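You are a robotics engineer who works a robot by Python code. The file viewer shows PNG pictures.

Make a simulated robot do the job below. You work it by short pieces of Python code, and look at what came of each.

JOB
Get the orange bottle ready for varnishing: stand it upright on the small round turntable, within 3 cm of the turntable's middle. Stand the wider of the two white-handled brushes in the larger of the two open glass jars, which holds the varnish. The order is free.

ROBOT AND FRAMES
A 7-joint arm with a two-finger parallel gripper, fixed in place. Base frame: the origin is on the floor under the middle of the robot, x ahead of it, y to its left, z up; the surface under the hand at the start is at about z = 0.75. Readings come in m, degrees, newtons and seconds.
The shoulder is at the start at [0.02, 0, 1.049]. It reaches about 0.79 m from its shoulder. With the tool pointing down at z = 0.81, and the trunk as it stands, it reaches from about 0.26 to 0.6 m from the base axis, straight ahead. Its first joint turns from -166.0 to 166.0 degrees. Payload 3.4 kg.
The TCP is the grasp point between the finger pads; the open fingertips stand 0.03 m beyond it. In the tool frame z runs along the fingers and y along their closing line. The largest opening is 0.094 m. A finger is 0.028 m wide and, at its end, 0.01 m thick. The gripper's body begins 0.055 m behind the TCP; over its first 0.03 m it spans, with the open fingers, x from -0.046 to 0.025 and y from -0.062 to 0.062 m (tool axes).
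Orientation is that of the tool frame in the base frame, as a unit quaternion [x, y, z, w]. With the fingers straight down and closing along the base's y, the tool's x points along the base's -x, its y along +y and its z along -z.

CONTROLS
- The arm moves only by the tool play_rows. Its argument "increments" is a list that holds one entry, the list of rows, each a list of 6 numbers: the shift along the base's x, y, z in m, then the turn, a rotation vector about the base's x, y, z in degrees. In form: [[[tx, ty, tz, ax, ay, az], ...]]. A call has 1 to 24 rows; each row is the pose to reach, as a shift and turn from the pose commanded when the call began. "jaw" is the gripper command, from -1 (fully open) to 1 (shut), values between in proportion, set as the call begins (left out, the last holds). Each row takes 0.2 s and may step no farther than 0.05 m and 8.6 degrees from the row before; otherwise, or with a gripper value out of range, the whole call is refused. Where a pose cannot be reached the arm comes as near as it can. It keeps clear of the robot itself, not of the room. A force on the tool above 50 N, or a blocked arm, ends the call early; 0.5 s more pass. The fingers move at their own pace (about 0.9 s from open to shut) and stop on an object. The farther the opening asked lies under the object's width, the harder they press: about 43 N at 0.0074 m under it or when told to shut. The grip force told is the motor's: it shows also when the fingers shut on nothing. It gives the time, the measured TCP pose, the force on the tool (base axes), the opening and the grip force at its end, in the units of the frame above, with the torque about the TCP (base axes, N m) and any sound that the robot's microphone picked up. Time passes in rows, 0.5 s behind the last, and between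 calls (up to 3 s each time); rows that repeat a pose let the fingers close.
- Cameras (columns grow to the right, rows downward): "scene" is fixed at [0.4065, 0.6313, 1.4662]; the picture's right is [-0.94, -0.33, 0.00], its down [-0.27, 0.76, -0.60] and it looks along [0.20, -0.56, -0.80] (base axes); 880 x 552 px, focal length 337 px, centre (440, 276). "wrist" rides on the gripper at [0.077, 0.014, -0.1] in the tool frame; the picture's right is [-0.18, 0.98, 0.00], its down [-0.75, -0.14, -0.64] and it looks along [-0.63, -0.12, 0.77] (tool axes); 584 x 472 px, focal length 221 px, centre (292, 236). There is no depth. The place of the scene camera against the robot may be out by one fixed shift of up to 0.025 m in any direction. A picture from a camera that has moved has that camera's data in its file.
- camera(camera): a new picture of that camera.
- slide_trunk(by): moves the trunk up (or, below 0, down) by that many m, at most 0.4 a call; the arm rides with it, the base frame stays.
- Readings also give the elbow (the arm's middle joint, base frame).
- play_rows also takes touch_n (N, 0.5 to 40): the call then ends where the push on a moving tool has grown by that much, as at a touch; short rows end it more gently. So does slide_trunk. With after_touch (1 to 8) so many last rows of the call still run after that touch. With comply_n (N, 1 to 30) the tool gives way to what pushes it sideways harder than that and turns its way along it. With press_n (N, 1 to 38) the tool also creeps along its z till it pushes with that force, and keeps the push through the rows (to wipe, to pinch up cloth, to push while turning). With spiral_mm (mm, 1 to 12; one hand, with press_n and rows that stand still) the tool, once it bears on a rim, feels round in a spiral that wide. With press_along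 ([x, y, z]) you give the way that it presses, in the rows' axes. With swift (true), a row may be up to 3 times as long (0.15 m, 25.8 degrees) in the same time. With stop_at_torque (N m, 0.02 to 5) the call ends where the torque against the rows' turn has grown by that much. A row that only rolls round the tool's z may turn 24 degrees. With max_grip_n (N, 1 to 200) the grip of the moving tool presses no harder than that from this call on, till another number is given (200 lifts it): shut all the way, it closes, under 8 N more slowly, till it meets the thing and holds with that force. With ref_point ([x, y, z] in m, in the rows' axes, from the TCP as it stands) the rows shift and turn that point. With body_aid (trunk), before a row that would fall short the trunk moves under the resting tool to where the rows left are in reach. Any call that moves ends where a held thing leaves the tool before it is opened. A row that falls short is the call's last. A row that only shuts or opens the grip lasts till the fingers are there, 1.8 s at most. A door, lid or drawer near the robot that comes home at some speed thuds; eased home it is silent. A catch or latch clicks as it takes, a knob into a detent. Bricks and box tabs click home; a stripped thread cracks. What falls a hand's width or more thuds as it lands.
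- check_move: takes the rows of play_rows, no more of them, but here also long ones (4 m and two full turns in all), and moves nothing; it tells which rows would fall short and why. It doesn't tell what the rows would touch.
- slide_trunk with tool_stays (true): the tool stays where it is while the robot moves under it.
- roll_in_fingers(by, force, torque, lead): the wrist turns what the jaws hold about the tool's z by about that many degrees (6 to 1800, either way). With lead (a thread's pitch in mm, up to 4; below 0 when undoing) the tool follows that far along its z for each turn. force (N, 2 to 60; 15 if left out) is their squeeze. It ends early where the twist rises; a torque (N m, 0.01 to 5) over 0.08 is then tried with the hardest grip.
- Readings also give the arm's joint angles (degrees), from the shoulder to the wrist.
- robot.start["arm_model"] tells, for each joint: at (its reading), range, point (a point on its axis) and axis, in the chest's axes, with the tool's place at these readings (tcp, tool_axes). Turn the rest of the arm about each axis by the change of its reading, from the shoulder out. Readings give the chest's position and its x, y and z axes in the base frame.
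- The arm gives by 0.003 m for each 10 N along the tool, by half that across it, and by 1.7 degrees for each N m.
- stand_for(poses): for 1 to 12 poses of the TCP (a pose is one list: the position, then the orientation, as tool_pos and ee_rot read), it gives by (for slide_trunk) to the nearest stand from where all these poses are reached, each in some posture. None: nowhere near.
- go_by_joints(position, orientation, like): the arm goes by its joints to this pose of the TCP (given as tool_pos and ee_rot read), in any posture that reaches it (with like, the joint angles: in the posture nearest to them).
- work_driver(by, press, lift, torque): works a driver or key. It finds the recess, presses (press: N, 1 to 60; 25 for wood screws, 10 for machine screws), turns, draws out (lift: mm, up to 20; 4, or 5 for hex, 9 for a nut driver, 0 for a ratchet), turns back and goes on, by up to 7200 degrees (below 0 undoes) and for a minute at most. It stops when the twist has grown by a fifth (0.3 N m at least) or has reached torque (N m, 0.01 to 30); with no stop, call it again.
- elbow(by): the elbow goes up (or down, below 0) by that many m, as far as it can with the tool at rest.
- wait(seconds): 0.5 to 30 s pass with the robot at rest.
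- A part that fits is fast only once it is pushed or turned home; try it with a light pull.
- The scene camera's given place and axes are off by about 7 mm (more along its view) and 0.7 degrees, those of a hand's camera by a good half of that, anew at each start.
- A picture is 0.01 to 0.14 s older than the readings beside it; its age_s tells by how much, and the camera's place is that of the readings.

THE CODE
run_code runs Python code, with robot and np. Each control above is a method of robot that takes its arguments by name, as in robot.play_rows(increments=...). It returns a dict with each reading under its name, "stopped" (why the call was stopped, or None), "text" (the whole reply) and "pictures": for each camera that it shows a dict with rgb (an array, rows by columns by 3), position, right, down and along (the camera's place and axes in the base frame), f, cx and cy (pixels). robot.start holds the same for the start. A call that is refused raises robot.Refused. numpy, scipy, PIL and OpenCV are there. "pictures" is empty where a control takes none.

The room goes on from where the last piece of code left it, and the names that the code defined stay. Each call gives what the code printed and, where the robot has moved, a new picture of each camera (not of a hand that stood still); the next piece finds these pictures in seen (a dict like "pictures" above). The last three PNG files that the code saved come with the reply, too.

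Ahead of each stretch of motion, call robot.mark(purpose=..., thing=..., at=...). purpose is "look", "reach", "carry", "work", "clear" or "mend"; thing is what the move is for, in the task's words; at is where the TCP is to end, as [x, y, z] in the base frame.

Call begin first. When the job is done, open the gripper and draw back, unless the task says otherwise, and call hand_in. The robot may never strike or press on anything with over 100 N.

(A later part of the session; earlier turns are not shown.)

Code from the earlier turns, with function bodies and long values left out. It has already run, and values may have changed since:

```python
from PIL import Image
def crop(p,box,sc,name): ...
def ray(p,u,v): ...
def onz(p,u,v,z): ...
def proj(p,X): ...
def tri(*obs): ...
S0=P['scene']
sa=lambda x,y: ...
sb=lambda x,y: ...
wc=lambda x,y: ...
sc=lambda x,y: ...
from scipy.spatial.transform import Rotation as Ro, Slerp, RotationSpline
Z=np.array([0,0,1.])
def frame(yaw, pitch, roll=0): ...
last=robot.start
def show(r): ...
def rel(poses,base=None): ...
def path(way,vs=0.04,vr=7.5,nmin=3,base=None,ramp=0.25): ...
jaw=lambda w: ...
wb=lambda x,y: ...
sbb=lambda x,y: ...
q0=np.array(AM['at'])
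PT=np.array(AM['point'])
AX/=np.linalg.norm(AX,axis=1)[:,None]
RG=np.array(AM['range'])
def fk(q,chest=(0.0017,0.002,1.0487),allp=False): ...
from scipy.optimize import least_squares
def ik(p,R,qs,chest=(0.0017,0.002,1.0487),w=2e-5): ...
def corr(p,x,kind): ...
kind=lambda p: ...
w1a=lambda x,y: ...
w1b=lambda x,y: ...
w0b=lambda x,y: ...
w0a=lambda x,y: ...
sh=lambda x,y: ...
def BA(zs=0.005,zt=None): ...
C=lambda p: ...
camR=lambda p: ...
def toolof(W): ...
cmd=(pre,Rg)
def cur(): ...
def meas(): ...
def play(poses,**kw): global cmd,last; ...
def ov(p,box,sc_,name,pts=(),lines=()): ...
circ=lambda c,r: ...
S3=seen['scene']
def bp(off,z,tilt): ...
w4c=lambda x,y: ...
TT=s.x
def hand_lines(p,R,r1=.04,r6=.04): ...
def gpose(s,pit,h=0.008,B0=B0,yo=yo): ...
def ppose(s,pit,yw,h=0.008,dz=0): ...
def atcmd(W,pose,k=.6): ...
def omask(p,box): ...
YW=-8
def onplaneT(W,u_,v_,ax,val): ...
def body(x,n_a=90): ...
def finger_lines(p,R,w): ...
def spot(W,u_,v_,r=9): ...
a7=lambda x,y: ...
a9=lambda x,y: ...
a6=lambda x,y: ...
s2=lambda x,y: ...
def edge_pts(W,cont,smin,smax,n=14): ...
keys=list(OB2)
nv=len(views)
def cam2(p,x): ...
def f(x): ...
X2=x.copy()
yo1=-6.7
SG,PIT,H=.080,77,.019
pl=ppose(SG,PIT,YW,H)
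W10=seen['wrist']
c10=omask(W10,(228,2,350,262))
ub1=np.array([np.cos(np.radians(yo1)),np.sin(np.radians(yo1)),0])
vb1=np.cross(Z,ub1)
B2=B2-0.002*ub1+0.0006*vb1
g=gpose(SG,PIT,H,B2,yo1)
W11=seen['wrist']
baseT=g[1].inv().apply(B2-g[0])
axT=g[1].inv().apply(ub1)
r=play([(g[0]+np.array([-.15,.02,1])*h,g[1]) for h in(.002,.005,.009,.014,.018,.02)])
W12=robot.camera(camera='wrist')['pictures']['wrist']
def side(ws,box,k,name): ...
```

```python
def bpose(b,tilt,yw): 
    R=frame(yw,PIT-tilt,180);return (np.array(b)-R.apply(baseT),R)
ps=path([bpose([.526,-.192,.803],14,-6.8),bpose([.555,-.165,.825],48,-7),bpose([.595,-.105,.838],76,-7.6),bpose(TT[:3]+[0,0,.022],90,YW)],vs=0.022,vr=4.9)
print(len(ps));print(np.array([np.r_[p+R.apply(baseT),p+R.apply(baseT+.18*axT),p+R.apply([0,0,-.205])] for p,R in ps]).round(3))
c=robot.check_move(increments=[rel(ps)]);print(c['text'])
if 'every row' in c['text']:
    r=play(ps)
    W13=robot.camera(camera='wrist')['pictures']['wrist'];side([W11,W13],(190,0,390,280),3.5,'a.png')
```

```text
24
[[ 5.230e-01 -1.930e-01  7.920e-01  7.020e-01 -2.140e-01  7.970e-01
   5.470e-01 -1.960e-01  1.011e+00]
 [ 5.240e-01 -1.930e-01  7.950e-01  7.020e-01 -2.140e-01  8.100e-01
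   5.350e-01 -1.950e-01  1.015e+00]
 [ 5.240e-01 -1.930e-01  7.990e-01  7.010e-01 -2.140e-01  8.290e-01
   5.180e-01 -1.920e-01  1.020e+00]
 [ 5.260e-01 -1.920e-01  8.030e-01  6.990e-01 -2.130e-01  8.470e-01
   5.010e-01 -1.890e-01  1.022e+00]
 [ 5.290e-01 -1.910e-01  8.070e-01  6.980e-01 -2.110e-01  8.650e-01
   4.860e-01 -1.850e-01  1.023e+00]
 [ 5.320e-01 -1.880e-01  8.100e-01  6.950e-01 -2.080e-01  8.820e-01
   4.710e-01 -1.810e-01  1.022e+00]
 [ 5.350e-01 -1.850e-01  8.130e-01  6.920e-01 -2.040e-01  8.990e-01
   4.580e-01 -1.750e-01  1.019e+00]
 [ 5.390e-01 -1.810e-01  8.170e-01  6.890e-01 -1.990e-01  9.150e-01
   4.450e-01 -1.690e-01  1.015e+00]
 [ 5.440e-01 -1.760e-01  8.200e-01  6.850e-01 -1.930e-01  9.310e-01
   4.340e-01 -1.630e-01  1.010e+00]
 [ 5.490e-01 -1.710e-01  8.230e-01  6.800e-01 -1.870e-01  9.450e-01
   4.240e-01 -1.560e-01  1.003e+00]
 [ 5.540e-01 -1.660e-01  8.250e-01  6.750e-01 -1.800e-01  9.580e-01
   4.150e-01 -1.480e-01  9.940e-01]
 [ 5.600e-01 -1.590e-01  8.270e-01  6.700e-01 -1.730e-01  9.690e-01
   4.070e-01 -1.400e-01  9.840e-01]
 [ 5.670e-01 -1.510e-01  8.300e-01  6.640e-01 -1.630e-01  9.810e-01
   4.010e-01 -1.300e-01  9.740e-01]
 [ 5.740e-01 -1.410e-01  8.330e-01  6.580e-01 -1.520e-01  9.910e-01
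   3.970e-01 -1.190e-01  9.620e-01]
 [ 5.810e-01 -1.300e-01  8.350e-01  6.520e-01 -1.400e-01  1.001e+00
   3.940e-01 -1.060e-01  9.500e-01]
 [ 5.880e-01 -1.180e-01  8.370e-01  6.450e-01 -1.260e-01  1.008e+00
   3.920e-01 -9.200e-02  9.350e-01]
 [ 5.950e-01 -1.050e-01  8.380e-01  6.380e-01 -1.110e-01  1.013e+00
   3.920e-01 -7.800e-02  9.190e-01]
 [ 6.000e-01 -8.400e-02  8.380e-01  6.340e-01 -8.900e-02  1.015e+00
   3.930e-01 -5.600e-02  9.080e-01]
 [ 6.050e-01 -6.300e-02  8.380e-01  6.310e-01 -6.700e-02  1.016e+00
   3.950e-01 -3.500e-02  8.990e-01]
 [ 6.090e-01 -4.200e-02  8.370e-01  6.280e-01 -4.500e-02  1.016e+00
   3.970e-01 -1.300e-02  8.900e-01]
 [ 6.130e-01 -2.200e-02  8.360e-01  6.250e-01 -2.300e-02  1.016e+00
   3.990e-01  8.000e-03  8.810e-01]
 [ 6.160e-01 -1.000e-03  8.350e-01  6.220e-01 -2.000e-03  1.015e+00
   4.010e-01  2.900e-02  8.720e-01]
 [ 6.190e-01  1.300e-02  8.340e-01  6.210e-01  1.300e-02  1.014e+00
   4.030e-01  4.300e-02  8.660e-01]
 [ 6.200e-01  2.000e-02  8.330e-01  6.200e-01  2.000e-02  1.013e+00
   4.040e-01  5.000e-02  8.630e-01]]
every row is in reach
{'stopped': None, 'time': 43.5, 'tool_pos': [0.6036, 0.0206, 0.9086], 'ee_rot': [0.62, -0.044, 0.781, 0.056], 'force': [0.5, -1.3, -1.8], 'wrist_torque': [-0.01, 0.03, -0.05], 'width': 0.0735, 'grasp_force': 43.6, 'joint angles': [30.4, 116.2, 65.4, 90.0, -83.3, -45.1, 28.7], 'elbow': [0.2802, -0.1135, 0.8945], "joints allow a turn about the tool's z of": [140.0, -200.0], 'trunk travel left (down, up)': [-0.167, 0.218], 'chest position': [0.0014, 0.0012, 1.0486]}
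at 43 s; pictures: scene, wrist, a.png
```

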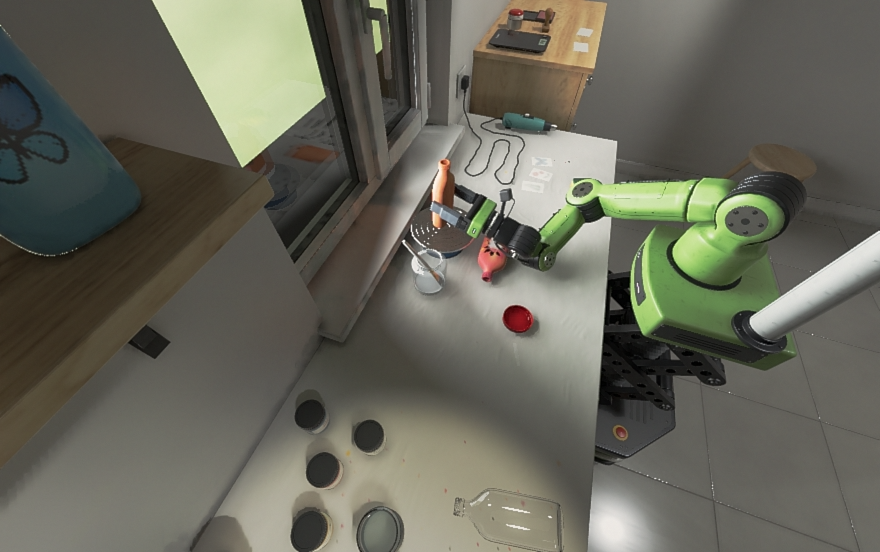

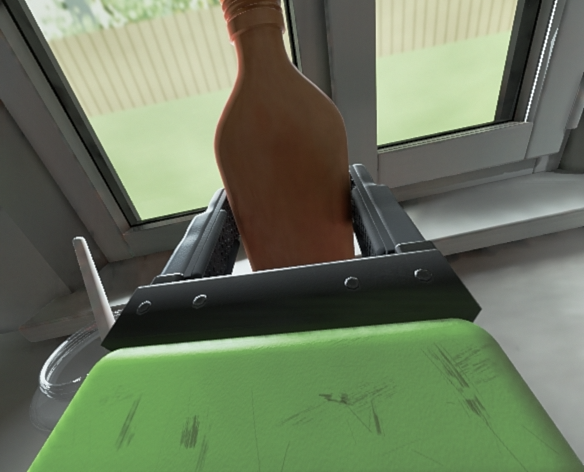

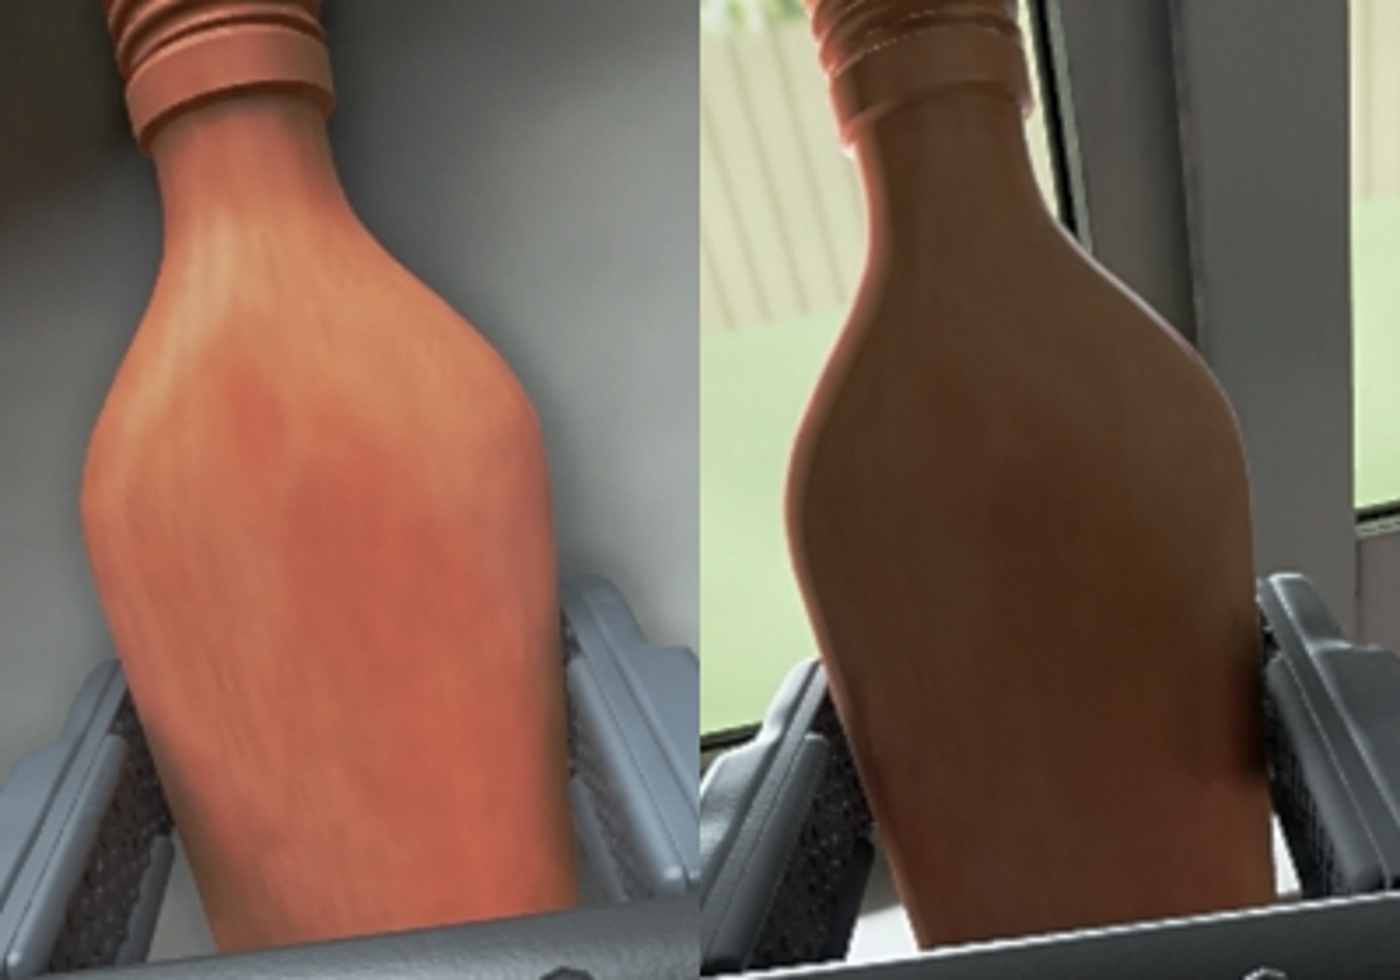

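```python
np.set_printoptions(suppress=True)
S13=seen['scene'];p,R=meas();print('base',p+R.apply(baseT),'axis',R.apply(axT));p2,R2=toolof(W13);print(p2+R2.apply(baseT),R2.apply(axT))
print(fk(np.array(last['joint angles']),np.array(last['chest position']),True)[2].round(3))
p,R=cmd;yT=np.array([0,1,0]);nT=np.cross(axT,yT)
el=lambda s_:[p+R.apply(baseT+s_*axT+.0372*np.cos(t)*yT+.02*np.sin(t)*nT) for t in np.linspace(0,2*np.pi,40)]
ov(S13,(395,150,575,300),7,'a.png',[p+R.apply(baseT+.181*axT),TT[:3]],[el(0),el(.115),circ(TT[:3],.087)])
pl=bpose(TT[:3],90,YW)
ut=np.array([np.cos(np.radians(YW)),np.sin(np.radians(YW)),0])
print(robot.check_move(increments=[rel([pl,(pl[0]-[0,0,.006],pl[1]),(pl[0]-.03*ut+[0,0,.012],pl[1]),(pl[0]-.07*ut+[0,0,.05],frame(YW,-8,180)),(pl[0]-.13*ut+[0,0,.11],frame(YW,5,180))])])['text'])
```

```text
base [0.62206661 0.01789428 0.83291108] axis [-0.00186866  0.00098799  0.99999777]
[0.6194997  0.02023876 0.82993763] [-0.00228795  0.00174687  0.99999586]
[[ 0.021  0.     0.895]
 [ 0.021 -0.     1.049]
 [ 0.095 -0.044  1.007]
 [ 0.28  -0.116  0.894]
 [ 0.363  0.031  0.81 ]
 [ 0.405  0.05   0.865]
 [ 0.472  0.04   0.881]]
would fall short: row 3, 4, 5 (row 3: joint 2, 5 at its end (1 is at the shoulder); short by 0.029 m and 0.0 degrees; another posture of the arm reaches the last pose; with body_aid the robot looks for a place from which the rows are in reach)
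at 43 s; pictures: scene, wrist, a.png
```

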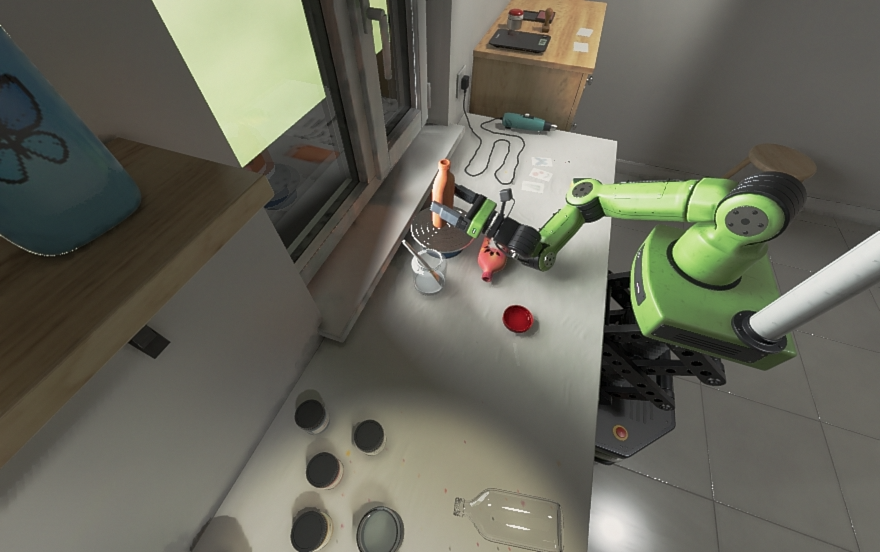

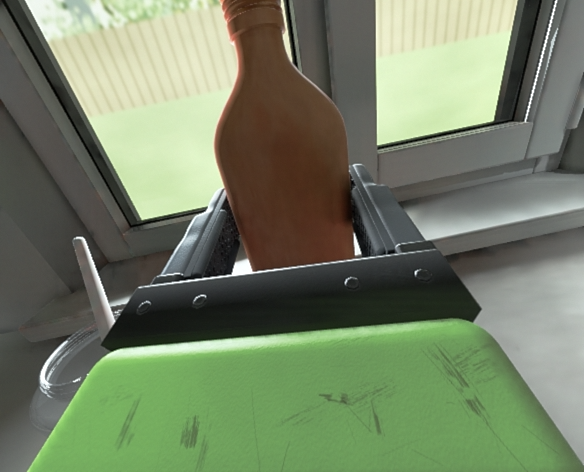

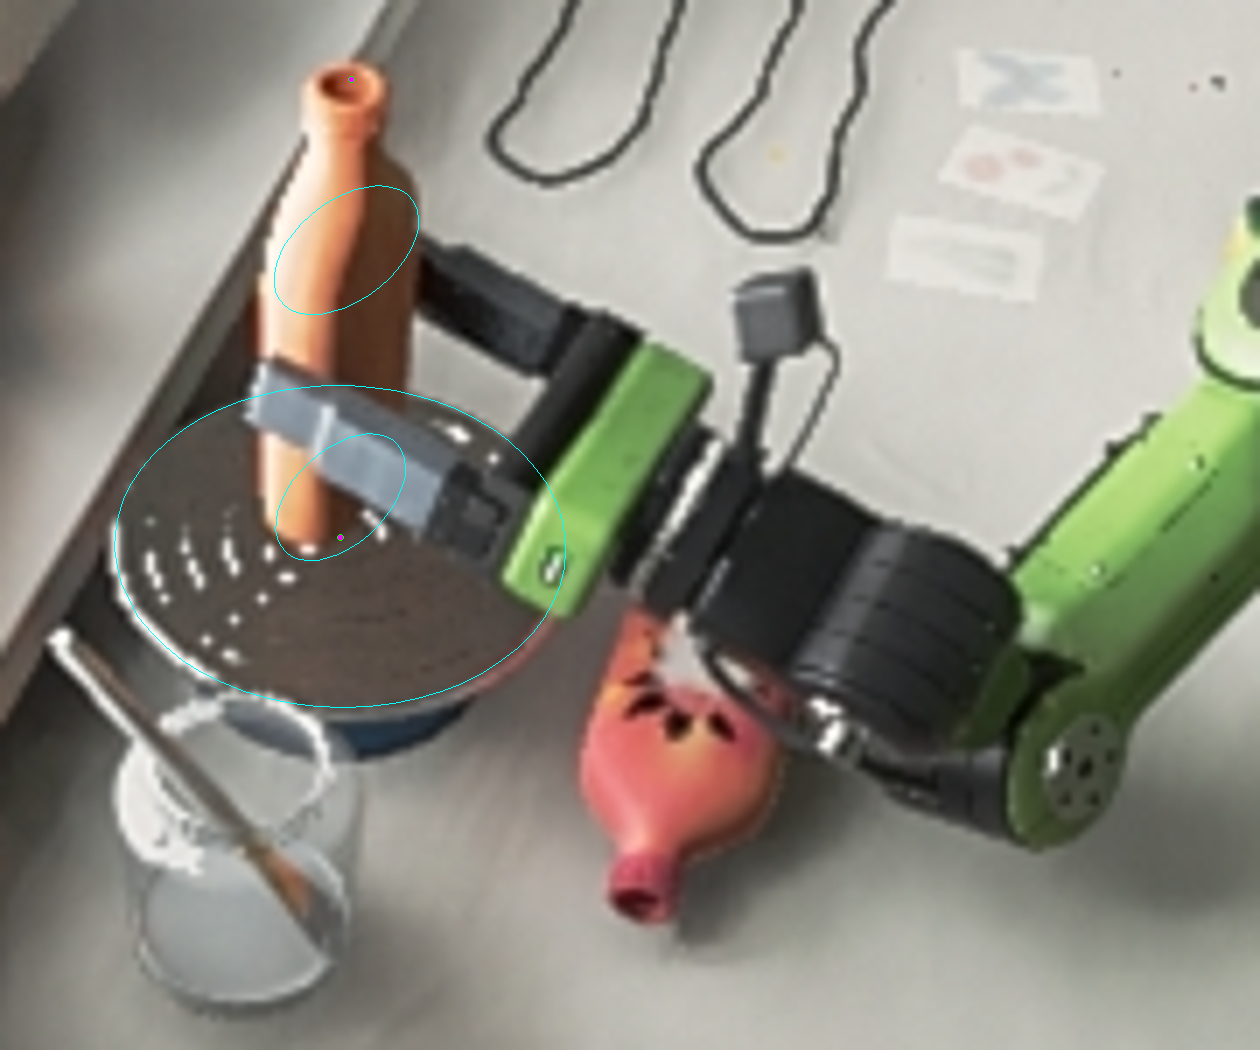

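```python
def fkax(q,chest):
    R=np.eye(3);t=np.zeros(3);pts=[];axs=[]
    for i in range(7):
        pts.append(R@PT[i]+t+chest);axs.append(R@AX[i])
        Ri=Ro.from_rotvec(AX[i]*np.radians(q[i]-q0[i])).as_matrix();t=R@(PT[i]-Ri@PT[i])+t;R=R@Ri
    return np.array(pts),np.array(axs)
def cyl(c,a,r,hs):
    e1=np.cross(a,Z);e1/=np.linalg.norm(e1);e2=np.cross(a,e1)
    return [[c+h*a+r*(np.cos(t)*e1+np.sin(t)*e2) for t in np.linspace(0,2*np.pi,40)] for h in hs]
qn=np.array(last['joint angles']);chn=np.array(last['chest position'])
pts,axs=fkax(qn,chn);print(pts[4],axs[4])
L=cyl(pts[4],axs[4],.036,(-.035,.035))+cyl(pts[5],axs[5],.032,(-.032,.032));print([np.min(np.array(l)[:,2]).round(3) for l in L])
ov(S13,(470,170,630,290),8,'a.png',[pts[4]+h*axs[4] for h in(-.035,0,.035)],L)
p3,a3=fkax(np.array([-21.3,36.0,-11.0,111.8,-9.8,-37.7,-1.9]),chn)
ov(S3,(520,90,660,215),8,'b.png',[p3[4]+h*a3[4] for h in(-.035,0,.035)],cyl(p3[4],a3[4],.036,(-.035,.035)))
def selfm(q,pose,ch,zs):
    out=[]
    for ze in zs:
        def f(q_):
            a,B,P_=fk(q_,ch,True);return np.r_[a-pose[0],.2*(B*pose[1].inv()).as_rotvec(),.3*(P_[3][2]-ze),1e-6*(q_-q)]
        s=least_squares(f,q);q=s.x;P_=fk(q,ch,True)[2];print(round(ze,3),q.round(0),P_[3].round(3),P_[4].round(3),np.linalg.norm(s.fun).round(4));out.append(q)
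    return out
_=selfm(qn,cmd,chn,np.arange(.895,1.12,.015))
```

```text
[0.36288388 0.03127096 0.81016761] [-0.77410896  0.45364109  0.4415485 ]
[np.float64(0.762), np.float64(0.793), np.float64(0.822), np.float64(0.852)]
0.895 [ 30. 116.  64.  90. -84. -45.  29.] [ 0.281 -0.115  0.895] [0.362 0.031 0.808] 0.0
0.91 [ 28. 112.  59.  89. -88. -49.  32.] [ 0.29  -0.112  0.91 ] [0.365 0.027 0.807] 0.0
0.925 [ 26. 109.  53.  87. -93. -54.  34.] [ 0.3   -0.107  0.925] [0.369 0.023 0.806] 0.0
0.94 [ 24. 106.  46.  86. -98. -58.  37.] [ 0.309 -0.098  0.94 ] [0.373 0.018 0.806] 0.0
0.955 [  20.  102.   39.   84. -103.  -64.   39.] [ 0.318 -0.086  0.955] [0.379 0.013 0.807] 0.0
0.97 [  15.   99.   29.   81. -112.  -72.   41.] [ 0.328 -0.066  0.97 ] [0.388 0.008 0.807] 0.0
0.985 [   9.   97.   18.   76. -123.  -82.   40.] [ 0.334 -0.038  0.98 ] [0.4   0.004 0.808] 0.0019
1.0 [   9.   96.   17.   77. -122.  -83.   42.] [ 0.335 -0.039  0.984] [0.401 0.001 0.812] 0.0058
1.015 [   9.   95.   15.   77. -121.  -83.   44.] [ 0.336 -0.039  0.989] [ 0.402 -0.003  0.816] 0.0095
1.03 [   8.   94.   13.   78. -119.  -84.   47.] [ 0.337 -0.038  0.995] [ 0.403 -0.007  0.821] 0.0132
1.045 [   7.   92.   10.   79. -117.  -87.   53.] [ 0.339 -0.035  1.004] [ 0.407 -0.013  0.829] 0.0167
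1.06 [  -6.   82.  -15.   90.  -84. -105.  108.] [0.343 0.024 1.06 ] [ 0.407 -0.017  0.888] 0.0001
1.075 [  -3.   79.   -8.   93.  -69. -102.  118.] [0.343 0.011 1.075] [ 0.402 -0.012  0.898] 0.0
1.09 [   1.   77.    0.   97.  -48. -100.  130.] [ 0.342 -0.004  1.09 ] [ 0.398 -0.003  0.91 ] 0.0
1.105 [  7.  75.  15. 100. -13. -98. 151.] [ 0.339 -0.027  1.101] [0.395 0.017 0.926] 0.0014
1.12 [  7.  75.  15. 100. -13. -98. 152.] [ 0.339 -0.028  1.103] [0.394 0.016 0.928] 0.0055
at 43 s; pictures: a.png, b.png
```

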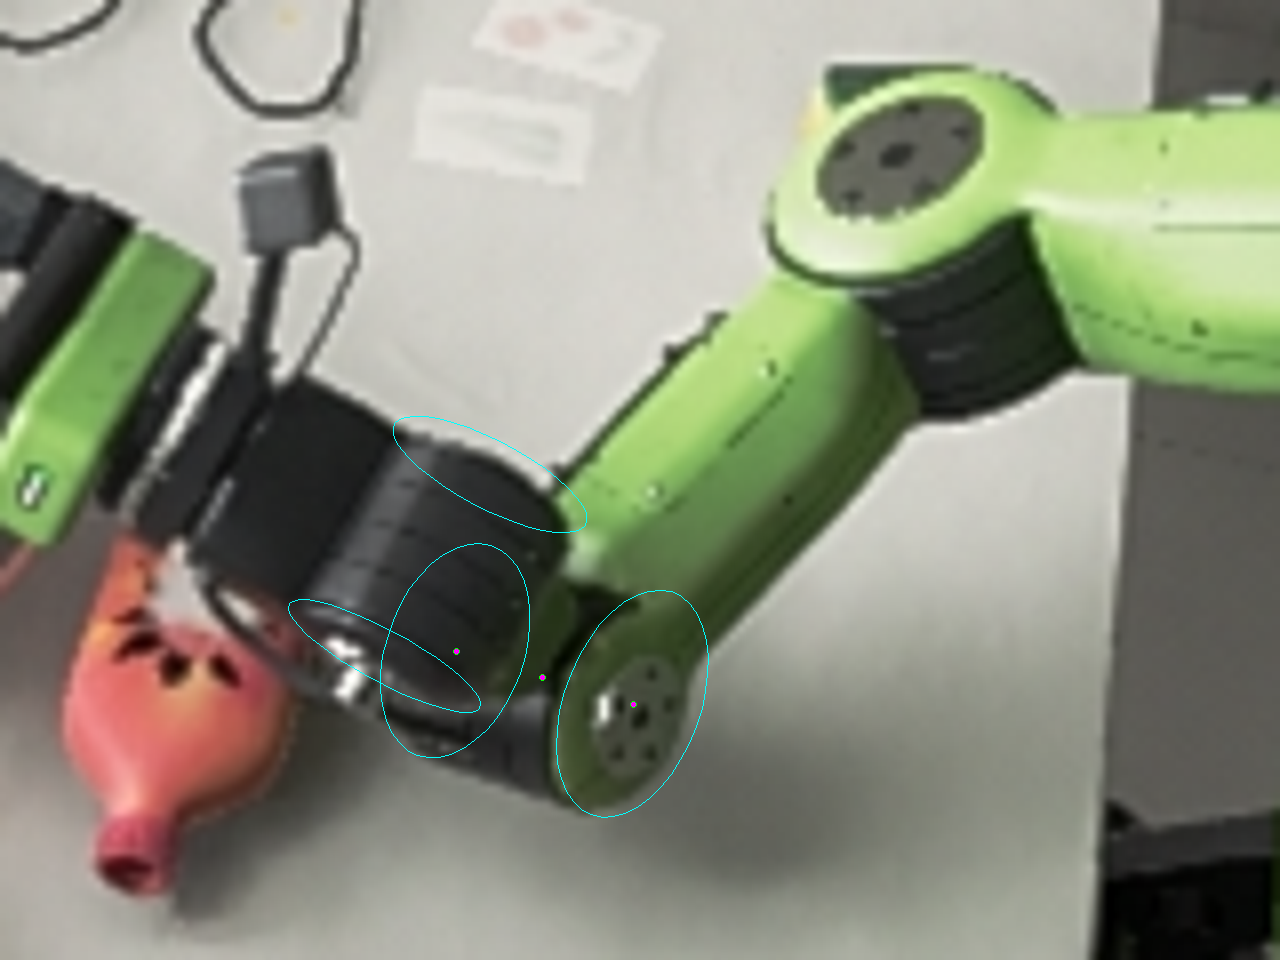

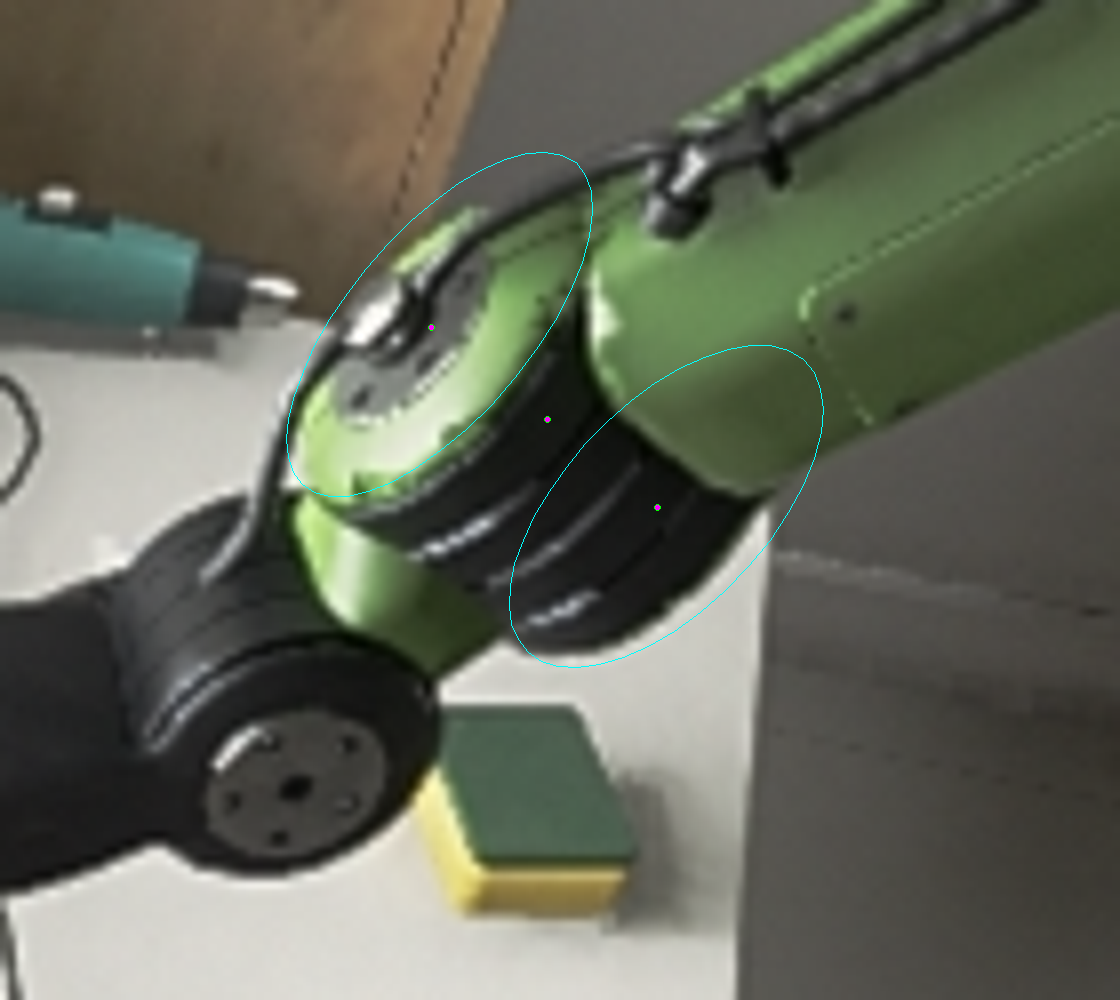

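```python
def lowz(q,ch):
    pts,axs=fkax(q,ch);f_=lambda i,r,h:pts[i][2]-h*abs(axs[i][2])-r*np.sqrt(1-axs[i][2]**2)
    return np.array([f_(3,.05,.045),f_(4,.036,.035),f_(5,.032,.032)])
def jac(q,ch):
    pts,axs=fkax(q,ch);p=fk(q,ch)[0];return np.r_[np.cross(axs,p-pts).T,.2*axs.T]
def solve(q,pose,ch):
    for _ in range(30):
        a,B=fk(q,ch);e=np.r_[pose[0]-a,.2*(pose[1]*B.inv()).as_rotvec()]
        if np.linalg.norm(e)<1e-5:break
        J=jac(q,ch);q=q+np.degrees(J.T@np.linalg.solve(J@J.T+1e-5*np.eye(6),e))
    return q
def loop(q,pose,ch,step=2.):
    out=[]
    for sg in(1,-1):
        q_=q.copy();d=None;seq=[]
        for i in range(250):
            n=np.linalg.svd(jac(q_,ch))[2][-1]
            if d is None:n=n*sg*np.sign(n[2])
            elif n@d<0:n=-n
            d=n;q_=solve(q_+step*n,pose,ch)
            seq.append(q_)
        out=out[::-1]+seq if sg==-1 else seq
    return out
inl=lambda q:bool(np.all((q>=RG[:,0])&(q<=RG[:,1])))
q=qn.copy()
for yw in np.arange(-8,53,2.):
    pose=bpose(TT[:3],90,yw);q=solve(q,pose,chn)
    if yw in(-8,16,30,40,50):
        print('yaw',yw)
        for q_ in [a for a in loop(q,pose,chn) if inl(a)][::9]:
            P_=fkax(q_,chn)[0];print('  ',q_.round(0),P_[3].round(2),P_[4].round(2),lowz(q_,chn).round(3))
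```

```text
yaw -8.0
yaw 16.0
   [ 49. 117.  68.  92. -46. -16.  55.] [ 0.23 -0.19  0.89] [ 0.35 -0.07  0.81] [0.824 0.766 0.796]
   [ 46. 111.  57.  90. -56. -21.  61.] [ 0.25 -0.19  0.92] [ 0.36 -0.08  0.81] [0.852 0.767 0.797]
   [ 41. 104.  46.  88. -66. -27.  68.] [ 0.27 -0.18  0.95] [ 0.36 -0.09  0.81] [0.881 0.771 0.798]
   [ 35.  99.  35.  86. -75. -34.  74.] [ 0.29 -0.16  0.97] [ 0.37 -0.09  0.82] [0.904 0.777 0.799]
   [ 29.  95.  24.  84. -83. -41.  79.] [ 0.3  -0.14  0.99] [ 0.37 -0.1   0.82] [0.925 0.783 0.801]
yaw 30.0
   [ 54. 118.  75.  86. -29.   5.  63.] [ 0.21 -0.21  0.89] [ 0.37 -0.12  0.83] [0.826 0.779 0.797]
   [ 51. 112.  65.  84. -40.   1.  70.] [ 0.23 -0.21  0.92] [ 0.37 -0.12  0.83] [0.85  0.779 0.798]
   [ 48. 107.  55.  82. -50.  -3.  77.] [ 0.25 -0.21  0.94] [ 0.37 -0.13  0.82] [0.872 0.781 0.8  ]
   [ 43. 101.  43.  80. -61.  -9.  84.] [ 0.26 -0.19  0.96] [ 0.38 -0.13  0.82] [0.895 0.785 0.802]
   [ 38.  97.  32.  77. -70. -16.  90.] [ 0.28 -0.18  0.98] [ 0.38 -0.14  0.83] [0.913 0.787 0.802]
   [ 32.  95.  21.  74. -78. -23.  96.] [ 0.3  -0.16  0.99] [ 0.39 -0.15  0.83] [0.929 0.787 0.802]
yaw 40.0
   [ 53. 118.  81.  77. -21.  21.  68.] [ 0.22 -0.21  0.89] [ 0.39 -0.15  0.83] [0.831 0.787 0.798]
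   [ 51. 113.  71.  76. -32.  19.  75.] [ 0.23 -0.21  0.91] [ 0.39 -0.15  0.83] [0.849 0.786 0.8  ]
   [ 49. 108.  61.  73. -43.  15.  83.] [ 0.24 -0.2   0.93] [ 0.39 -0.15  0.83] [0.866 0.786 0.801]
   [ 45. 104.  50.  70. -55.  10.  91.] [ 0.26 -0.2   0.95] [ 0.39 -0.16  0.82] [0.882 0.788 0.802]
   [ 41. 101.  39.  67. -64.   3.  98.] [ 0.27 -0.19  0.96] [ 0.4  -0.16  0.82] [0.895 0.784 0.801]
   [ 36.  98.  29.  63. -73.  -4. 105.] [ 0.28 -0.17  0.97] [ 0.4  -0.17  0.83] [0.907 0.782 0.8  ]
   [ 32.  97.  18.  59. -80. -13. 111.] [ 0.3  -0.16  0.98] [ 0.41 -0.18  0.83] [0.918 0.784 0.798]
yaw 50.0
   [ 49. 118.  88.  65. -11.  39.  69.] [ 0.23 -0.19  0.9 ] [ 0.41 -0.16  0.84] [0.835 0.796 0.798]
   [ 48. 115.  80.  64. -23.  38.  78.] [ 0.24 -0.19  0.91] [ 0.41 -0.16  0.84] [0.846 0.792 0.8  ]
   [ 47. 112.  71.  61. -36.  35.  86.] [ 0.25 -0.19  0.92] [ 0.41 -0.16  0.83] [0.855 0.788 0.802]
   [ 44. 109.  62.  57. -47.  32.  95.] [ 0.26 -0.18  0.93] [ 0.41 -0.17  0.82] [0.862 0.786 0.802]
   [ 41. 108.  53.  52. -59.  27. 105.] [ 0.27 -0.17  0.93] [ 0.42 -0.17  0.82] [0.866 0.778 0.8  ]
   [ 37. 107.  44.  45. -68.  22. 114.] [ 0.28 -0.16  0.93] [ 0.42 -0.18  0.82] [0.866 0.771 0.798]
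   [ 34. 106.  35.  38. -75.  15. 122.] [ 0.28 -0.15  0.93] [ 0.43 -0.19  0.82] [0.864 0.768 0.796]
   [ 31. 107.  26.  29. -81.   7. 131.] [ 0.28 -0.14  0.92] [ 0.43 -0.2   0.82] [0.859 0.769 0.795]
   [ 28. 110.  19.  18. -83.   1. 140.] [ 0.28 -0.13  0.91] [ 0.43 -0.2   0.82] [0.848 0.774 0.796]
   [ 27. 114.  27.   9. -82.   9. 143.] [ 0.28 -0.11  0.89] [ 0.43 -0.19  0.82] [0.825 0.766 0.796]
   [ 26. 117.  40.   5. -81.  21. 142.] [ 0.28 -0.1   0.88] [ 0.43 -0.18  0.81] [0.812 0.756 0.796]
at 43 s; pictures: none, as the robot has not moved
```

```python
YW=36;ut=np.array([np.cos(np.radians(YW)),np.sin(np.radians(YW)),0])
pl=bpose(TT[:3],90,YW)
ps=path([bpose(TT[:3]+[0,0,.042],90,-1),bpose(TT[:3]+[0,0,.040],90,17),bpose(TT[:3]+[0,0,.014],90,YW)],vs=.012,vr=4)
ret=[(pl[0]-.03*ut+[0,0,.008],pl[1]),(pl[0]-.07*ut+[0,0,.04],frame(YW,-8,180)),(pl[0]-.13*ut+[0,0,.11],frame(YW,5,180))]
c=robot.check_move(increments=[rel(ps+[pl,(pl[0]-[0,0,.006],pl[1])]+ret)]);print(len(ps),c['text'])
if 'every row' in c['text']:
    robot.mark(purpose="carry",thing="orange bottle",at=[float(v) for v in pl[0]])
    r=play(ps);print(lowz(np.array(r['joint angles']),np.array(r['chest position'])))
    p,R=meas();print('base',p+R.apply(baseT),'axis',R.apply(axT))
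```

```text
14 every row is in reach
{'stopped': None, 'time': 46.7, 'tool_pos': [0.6062, 0.007, 0.8995], 'ee_rot': [0.592, 0.194, 0.743, -0.243], 'force': [-1.0, -0.1, -1.7], 'wrist_torque': [-0.03, 0.01, 0.01], 'width': 0.0735, 'grasp_force': 43.2, 'joint angles': [47.0, 102.3, 52.4, 78.3, -51.8, 3.5, 85.6], 'elbow': [0.2496, -0.2119, 0.9591], "joints allow a turn about the tool's z of": [100.0, -280.0], 'trunk travel left (down, up)': [-0.167, 0.218], 'chest position': [0.0014, 0.0007, 1.0486]}
[0.89363239 0.80212136 0.81832069]
base [0.62104475 0.01782967 0.82374051] axis [0.00112956 0.00153797 0.99999818]
at 47 s; pictures: scene, wrist
```

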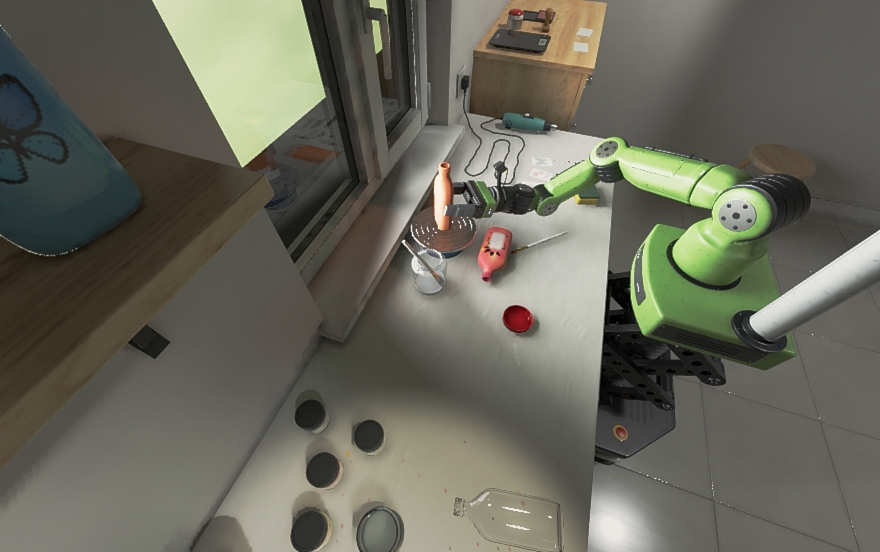

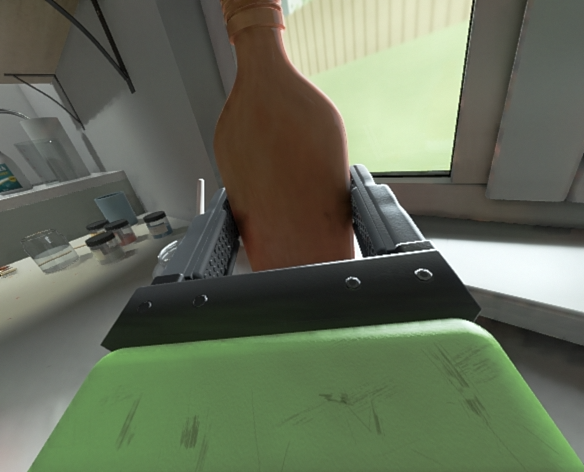

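```python
r=play([bpose(TT[:3]+[0,0,h],90,YW) for h in(.011,.008,.006,.004,.0025,.001,-.0005,-.002,-.0035,-.005,-.0065)],touch_n=3)
p,R=meas();print('base',p+R.apply(baseT),'axis',R.apply(axT),lowz(np.array(r['joint angles']),np.array(r['chest position'])))
S14=robot.camera(camera='scene')['pictures']['scene']
ov(S14,(395,150,575,300),7,'a.png',[p+R.apply(baseT+.181*axT),TT[:3]],[el(0),el(.115),circ(TT[:3],.087)])
```

```text
{'stopped': "stopped in row 8: the force on the tool changed by as much as was asked; the commanded pose now lies on the row's line, as far along as the tool got", 'time': 48.8, 'tool_pos': [0.6054, 0.0069, 0.8876], 'ee_rot': [0.592, 0.193, 0.744, -0.243], 'force': [-0.5, 0.3, -1.6], 'wrist_torque': [-0.03, 0.02, 0.0], 'width': 0.0735, 'grasp_force': 43.1, 'joint angles': [46.6, 104.1, 52.2, 76.2, -52.3, 4.8, 85.5], 'elbow': [0.2528, -0.2039, 0.9477], "joints allow a turn about the tool's z of": [100.0, -280.0], 'trunk travel left (down, up)': [-0.168, 0.218], 'chest position': [0.0013, 0.0007, 1.0486], 'stopped in row 8': "the force on the tool changed by as much as was asked; the commanded pose now lies on the row's line, as far along as the tool got"}
base [0.62031582 0.01784679 0.81187131] axis [ 0.00043239 -0.00033781  0.99999985] [0.88373044 0.79030359 0.80652165]
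at 49 s; pictures: scene, wrist, a.png
```

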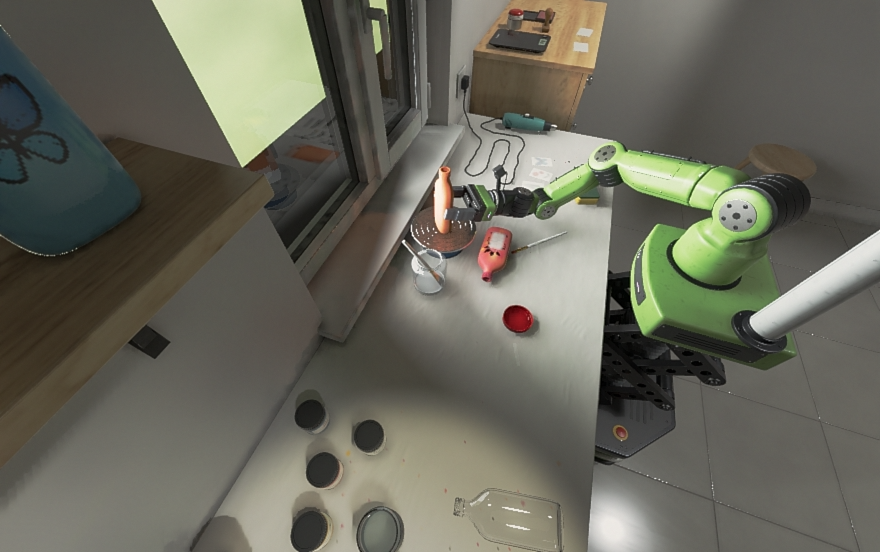

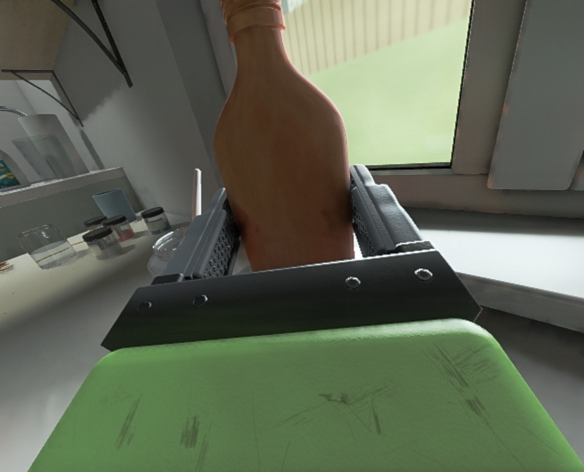

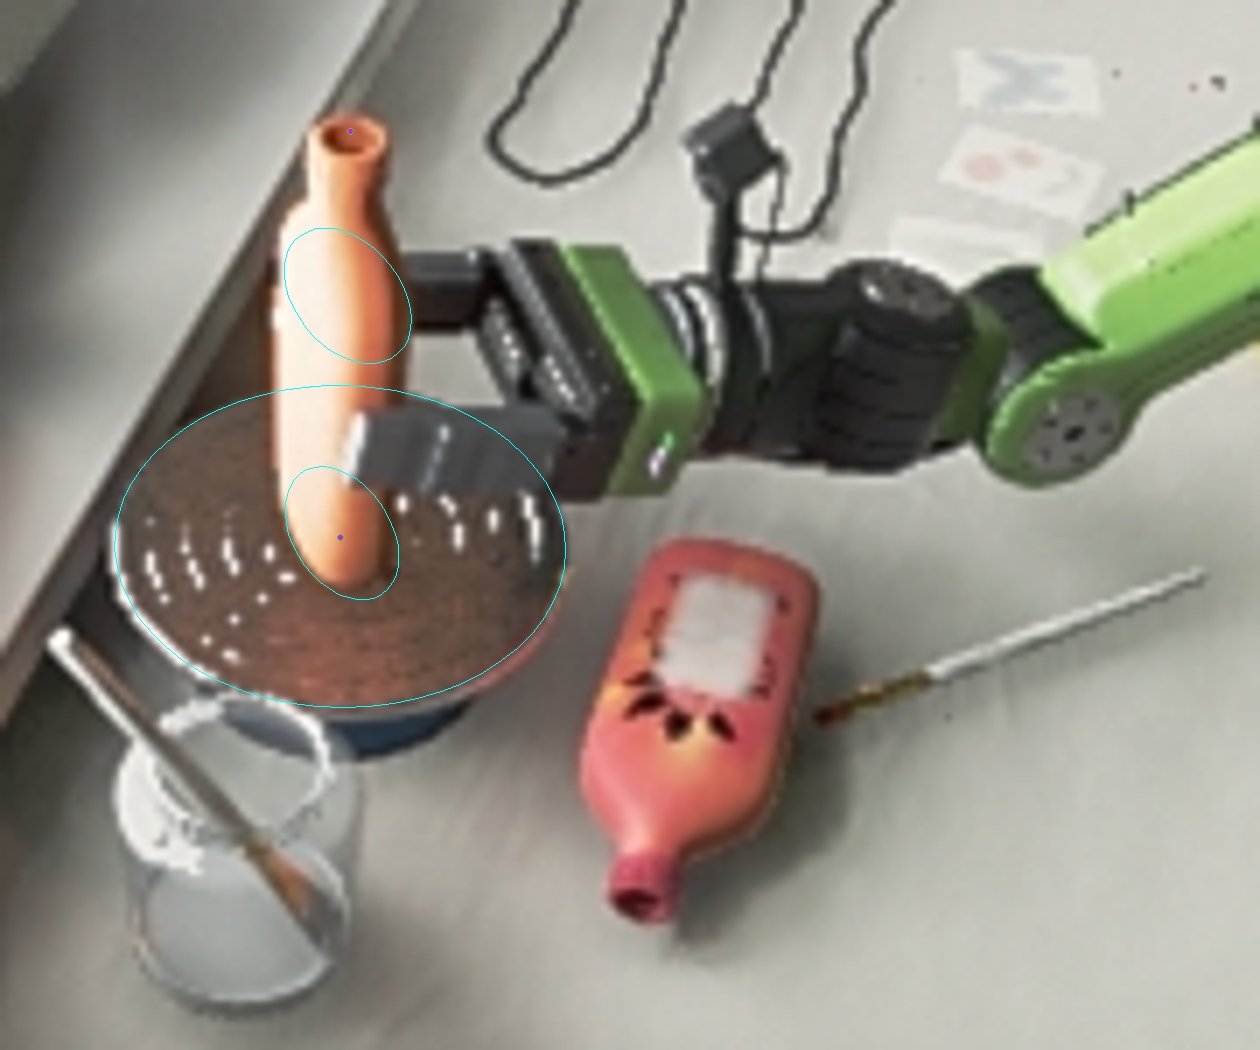

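```python
p,R=cur();seat=(p-[0,0,.0012],R)
r=play([seat])
end=(seat[0]-.13*ut+[0,0,.11],frame(YW,5,180))
robot.mark(purpose="clear",thing="orange bottle",at=[float(v) for v in end[0]])
r=play([seat],jaw=-1)
```

```text
{'stopped': None, 'time': 49.2, 'tool_pos': [0.6052, 0.0071, 0.8876], 'ee_rot': [0.591, 0.193, 0.745, -0.243], 'force': [0.5, -0.1, 2.5], 'wrist_torque': [0.01, -0.01, 0.03], 'width': 0.0735, 'grasp_force': 43.4, 'joint angles': [46.5, 104.3, 52.2, 76.0, -52.5, 4.9, 85.4], 'elbow': [0.2542, -0.2029, 0.9504], "joints allow a turn about the tool's z of": [100.0, -280.0], 'trunk travel left (down, up)': [-0.168, 0.218], 'chest position': [0.0011, 0.0006, 1.0486]}
{'stopped': None, 'time': 51.3, 'tool_pos': [0.6066, 0.007, 0.888], 'ee_rot': [0.591, 0.193, 0.745, -0.243], 'force': [0.2, -0.1, 0.5], 'mean force': [0.17, -0.05, -0.17], 'wrist_torque': [0.02, 0.01, -0.02], 'width': 0.0933, 'grasp_force': 0.2, 'joint angles': [46.4, 104.4, 52.3, 75.8, -52.4, 4.9, 85.4], 'elbow': [0.2488, -0.2052, 0.9483], "joints allow a turn about the tool's z of": [100.0, -280.0], 'trunk travel left (down, up)': [-0.168, 0.218], 'chest position': [0.0011, 0.0007, 1.0486]}
at 51 s; pictures: scene, wrist
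```

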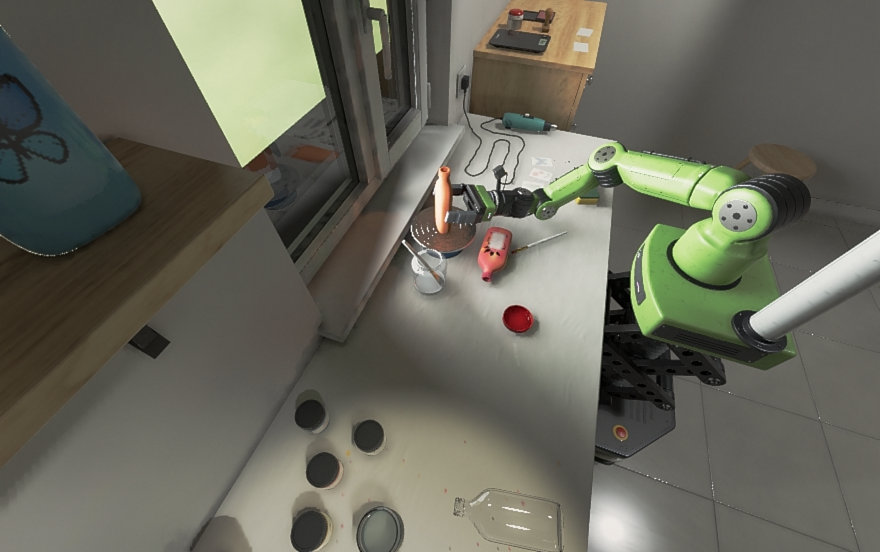

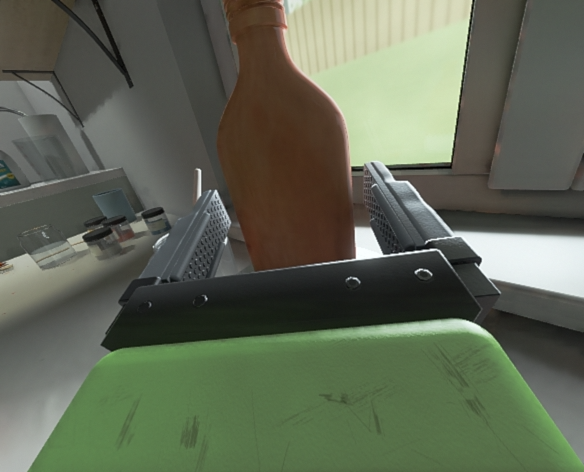

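```python
ps=path([(seat[0]-.03*ut+[0,0,.018],seat[1]),(seat[0]-.07*ut+[0,0,.05],frame(YW,-8,180)),end],vs=.022,vr=4)
q=np.array(last['joint angles']);mn=[]
for pose in ps[::2]:
    q=solve(q,pose,chn);mn.append(min([lowz(a,chn).min() for a in loop(q,pose,chn,4.) if inl(a)] or [0]))
c=robot.check_move(increments=[rel(ps)]);print(len(ps),c['text'],np.round(mn,3))
if 'every row' in c['text'] and min(mn)>.77: r=play(ps)
```

```text
10 every row is in reach [0.787 0.808 0.836 0.848 0.85 ]
{'stopped': None, 'time': 53.7, 'tool_pos': [0.5015, -0.0692, 0.9958], 'ee_rot': [0.702, 0.225, 0.643, -0.207], 'force': [-0.2, -0.6, 0.5], 'wrist_torque': [0.0, 0.04, 0.0], 'width': 0.0933, 'grasp_force': 0.1, 'joint angles': [69.5, 66.8, 47.6, 115.4, -41.8, -2.8, 95.4], 'elbow': [0.15, -0.28, 1.1542], "joints allow a turn about the tool's z of": [80.0, -270.0], 'trunk travel left (down, up)': [-0.168, 0.218], 'chest position': [0.0012, -0.0007, 1.0477]}
at 54 s; pictures: scene, wrist
```

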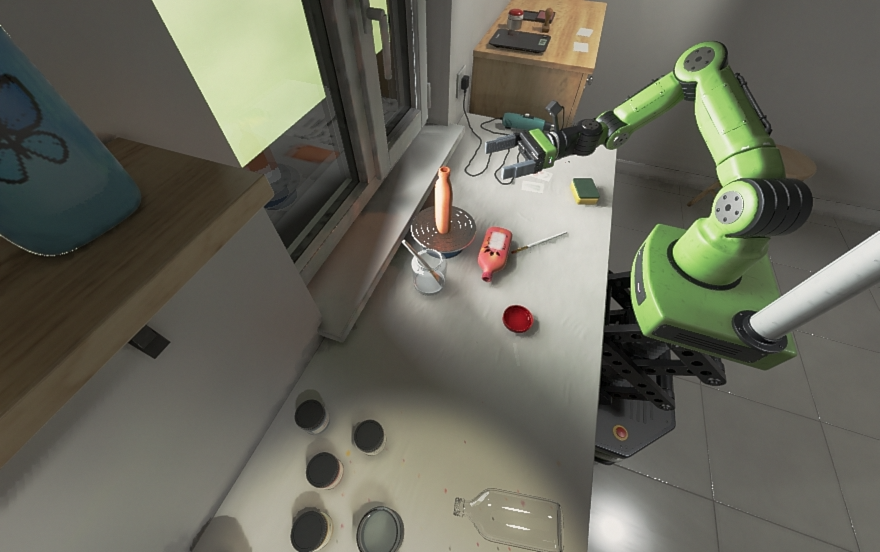

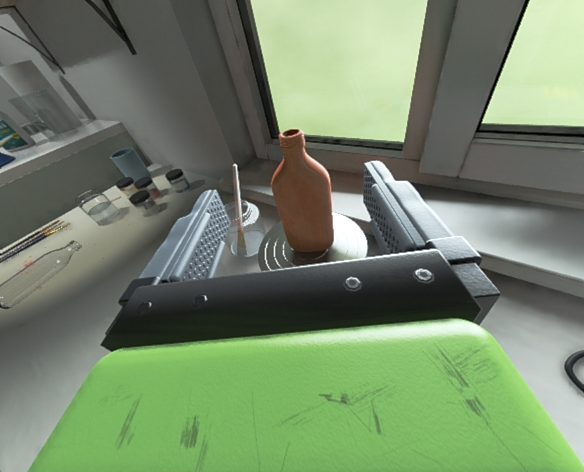

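```python
SF=robot.camera(camera='scene')['pictures']['scene'];WF=robot.camera(camera='wrist')['pictures']['wrist']
m,e=tri((C(SF),444.6,169.6),(C(WF),291.5,132.5));print('mouth',m,e,'offset from middle',np.linalg.norm(m[:2]-TT[:2]))
side([S0,SF],(385,100,630,350),3.2,'a.png')
crop(WF,(0,40,200,320),4.5,'b.png')
crop(WF,(210,115,385,285),6,'c.png')
```

```text
mouth [0.6218 0.0168 0.9893] [0.0005, 0.0005] offset from middle 0.0036715119501371765
at 54 s; pictures: a.png, b.png, c.png
```

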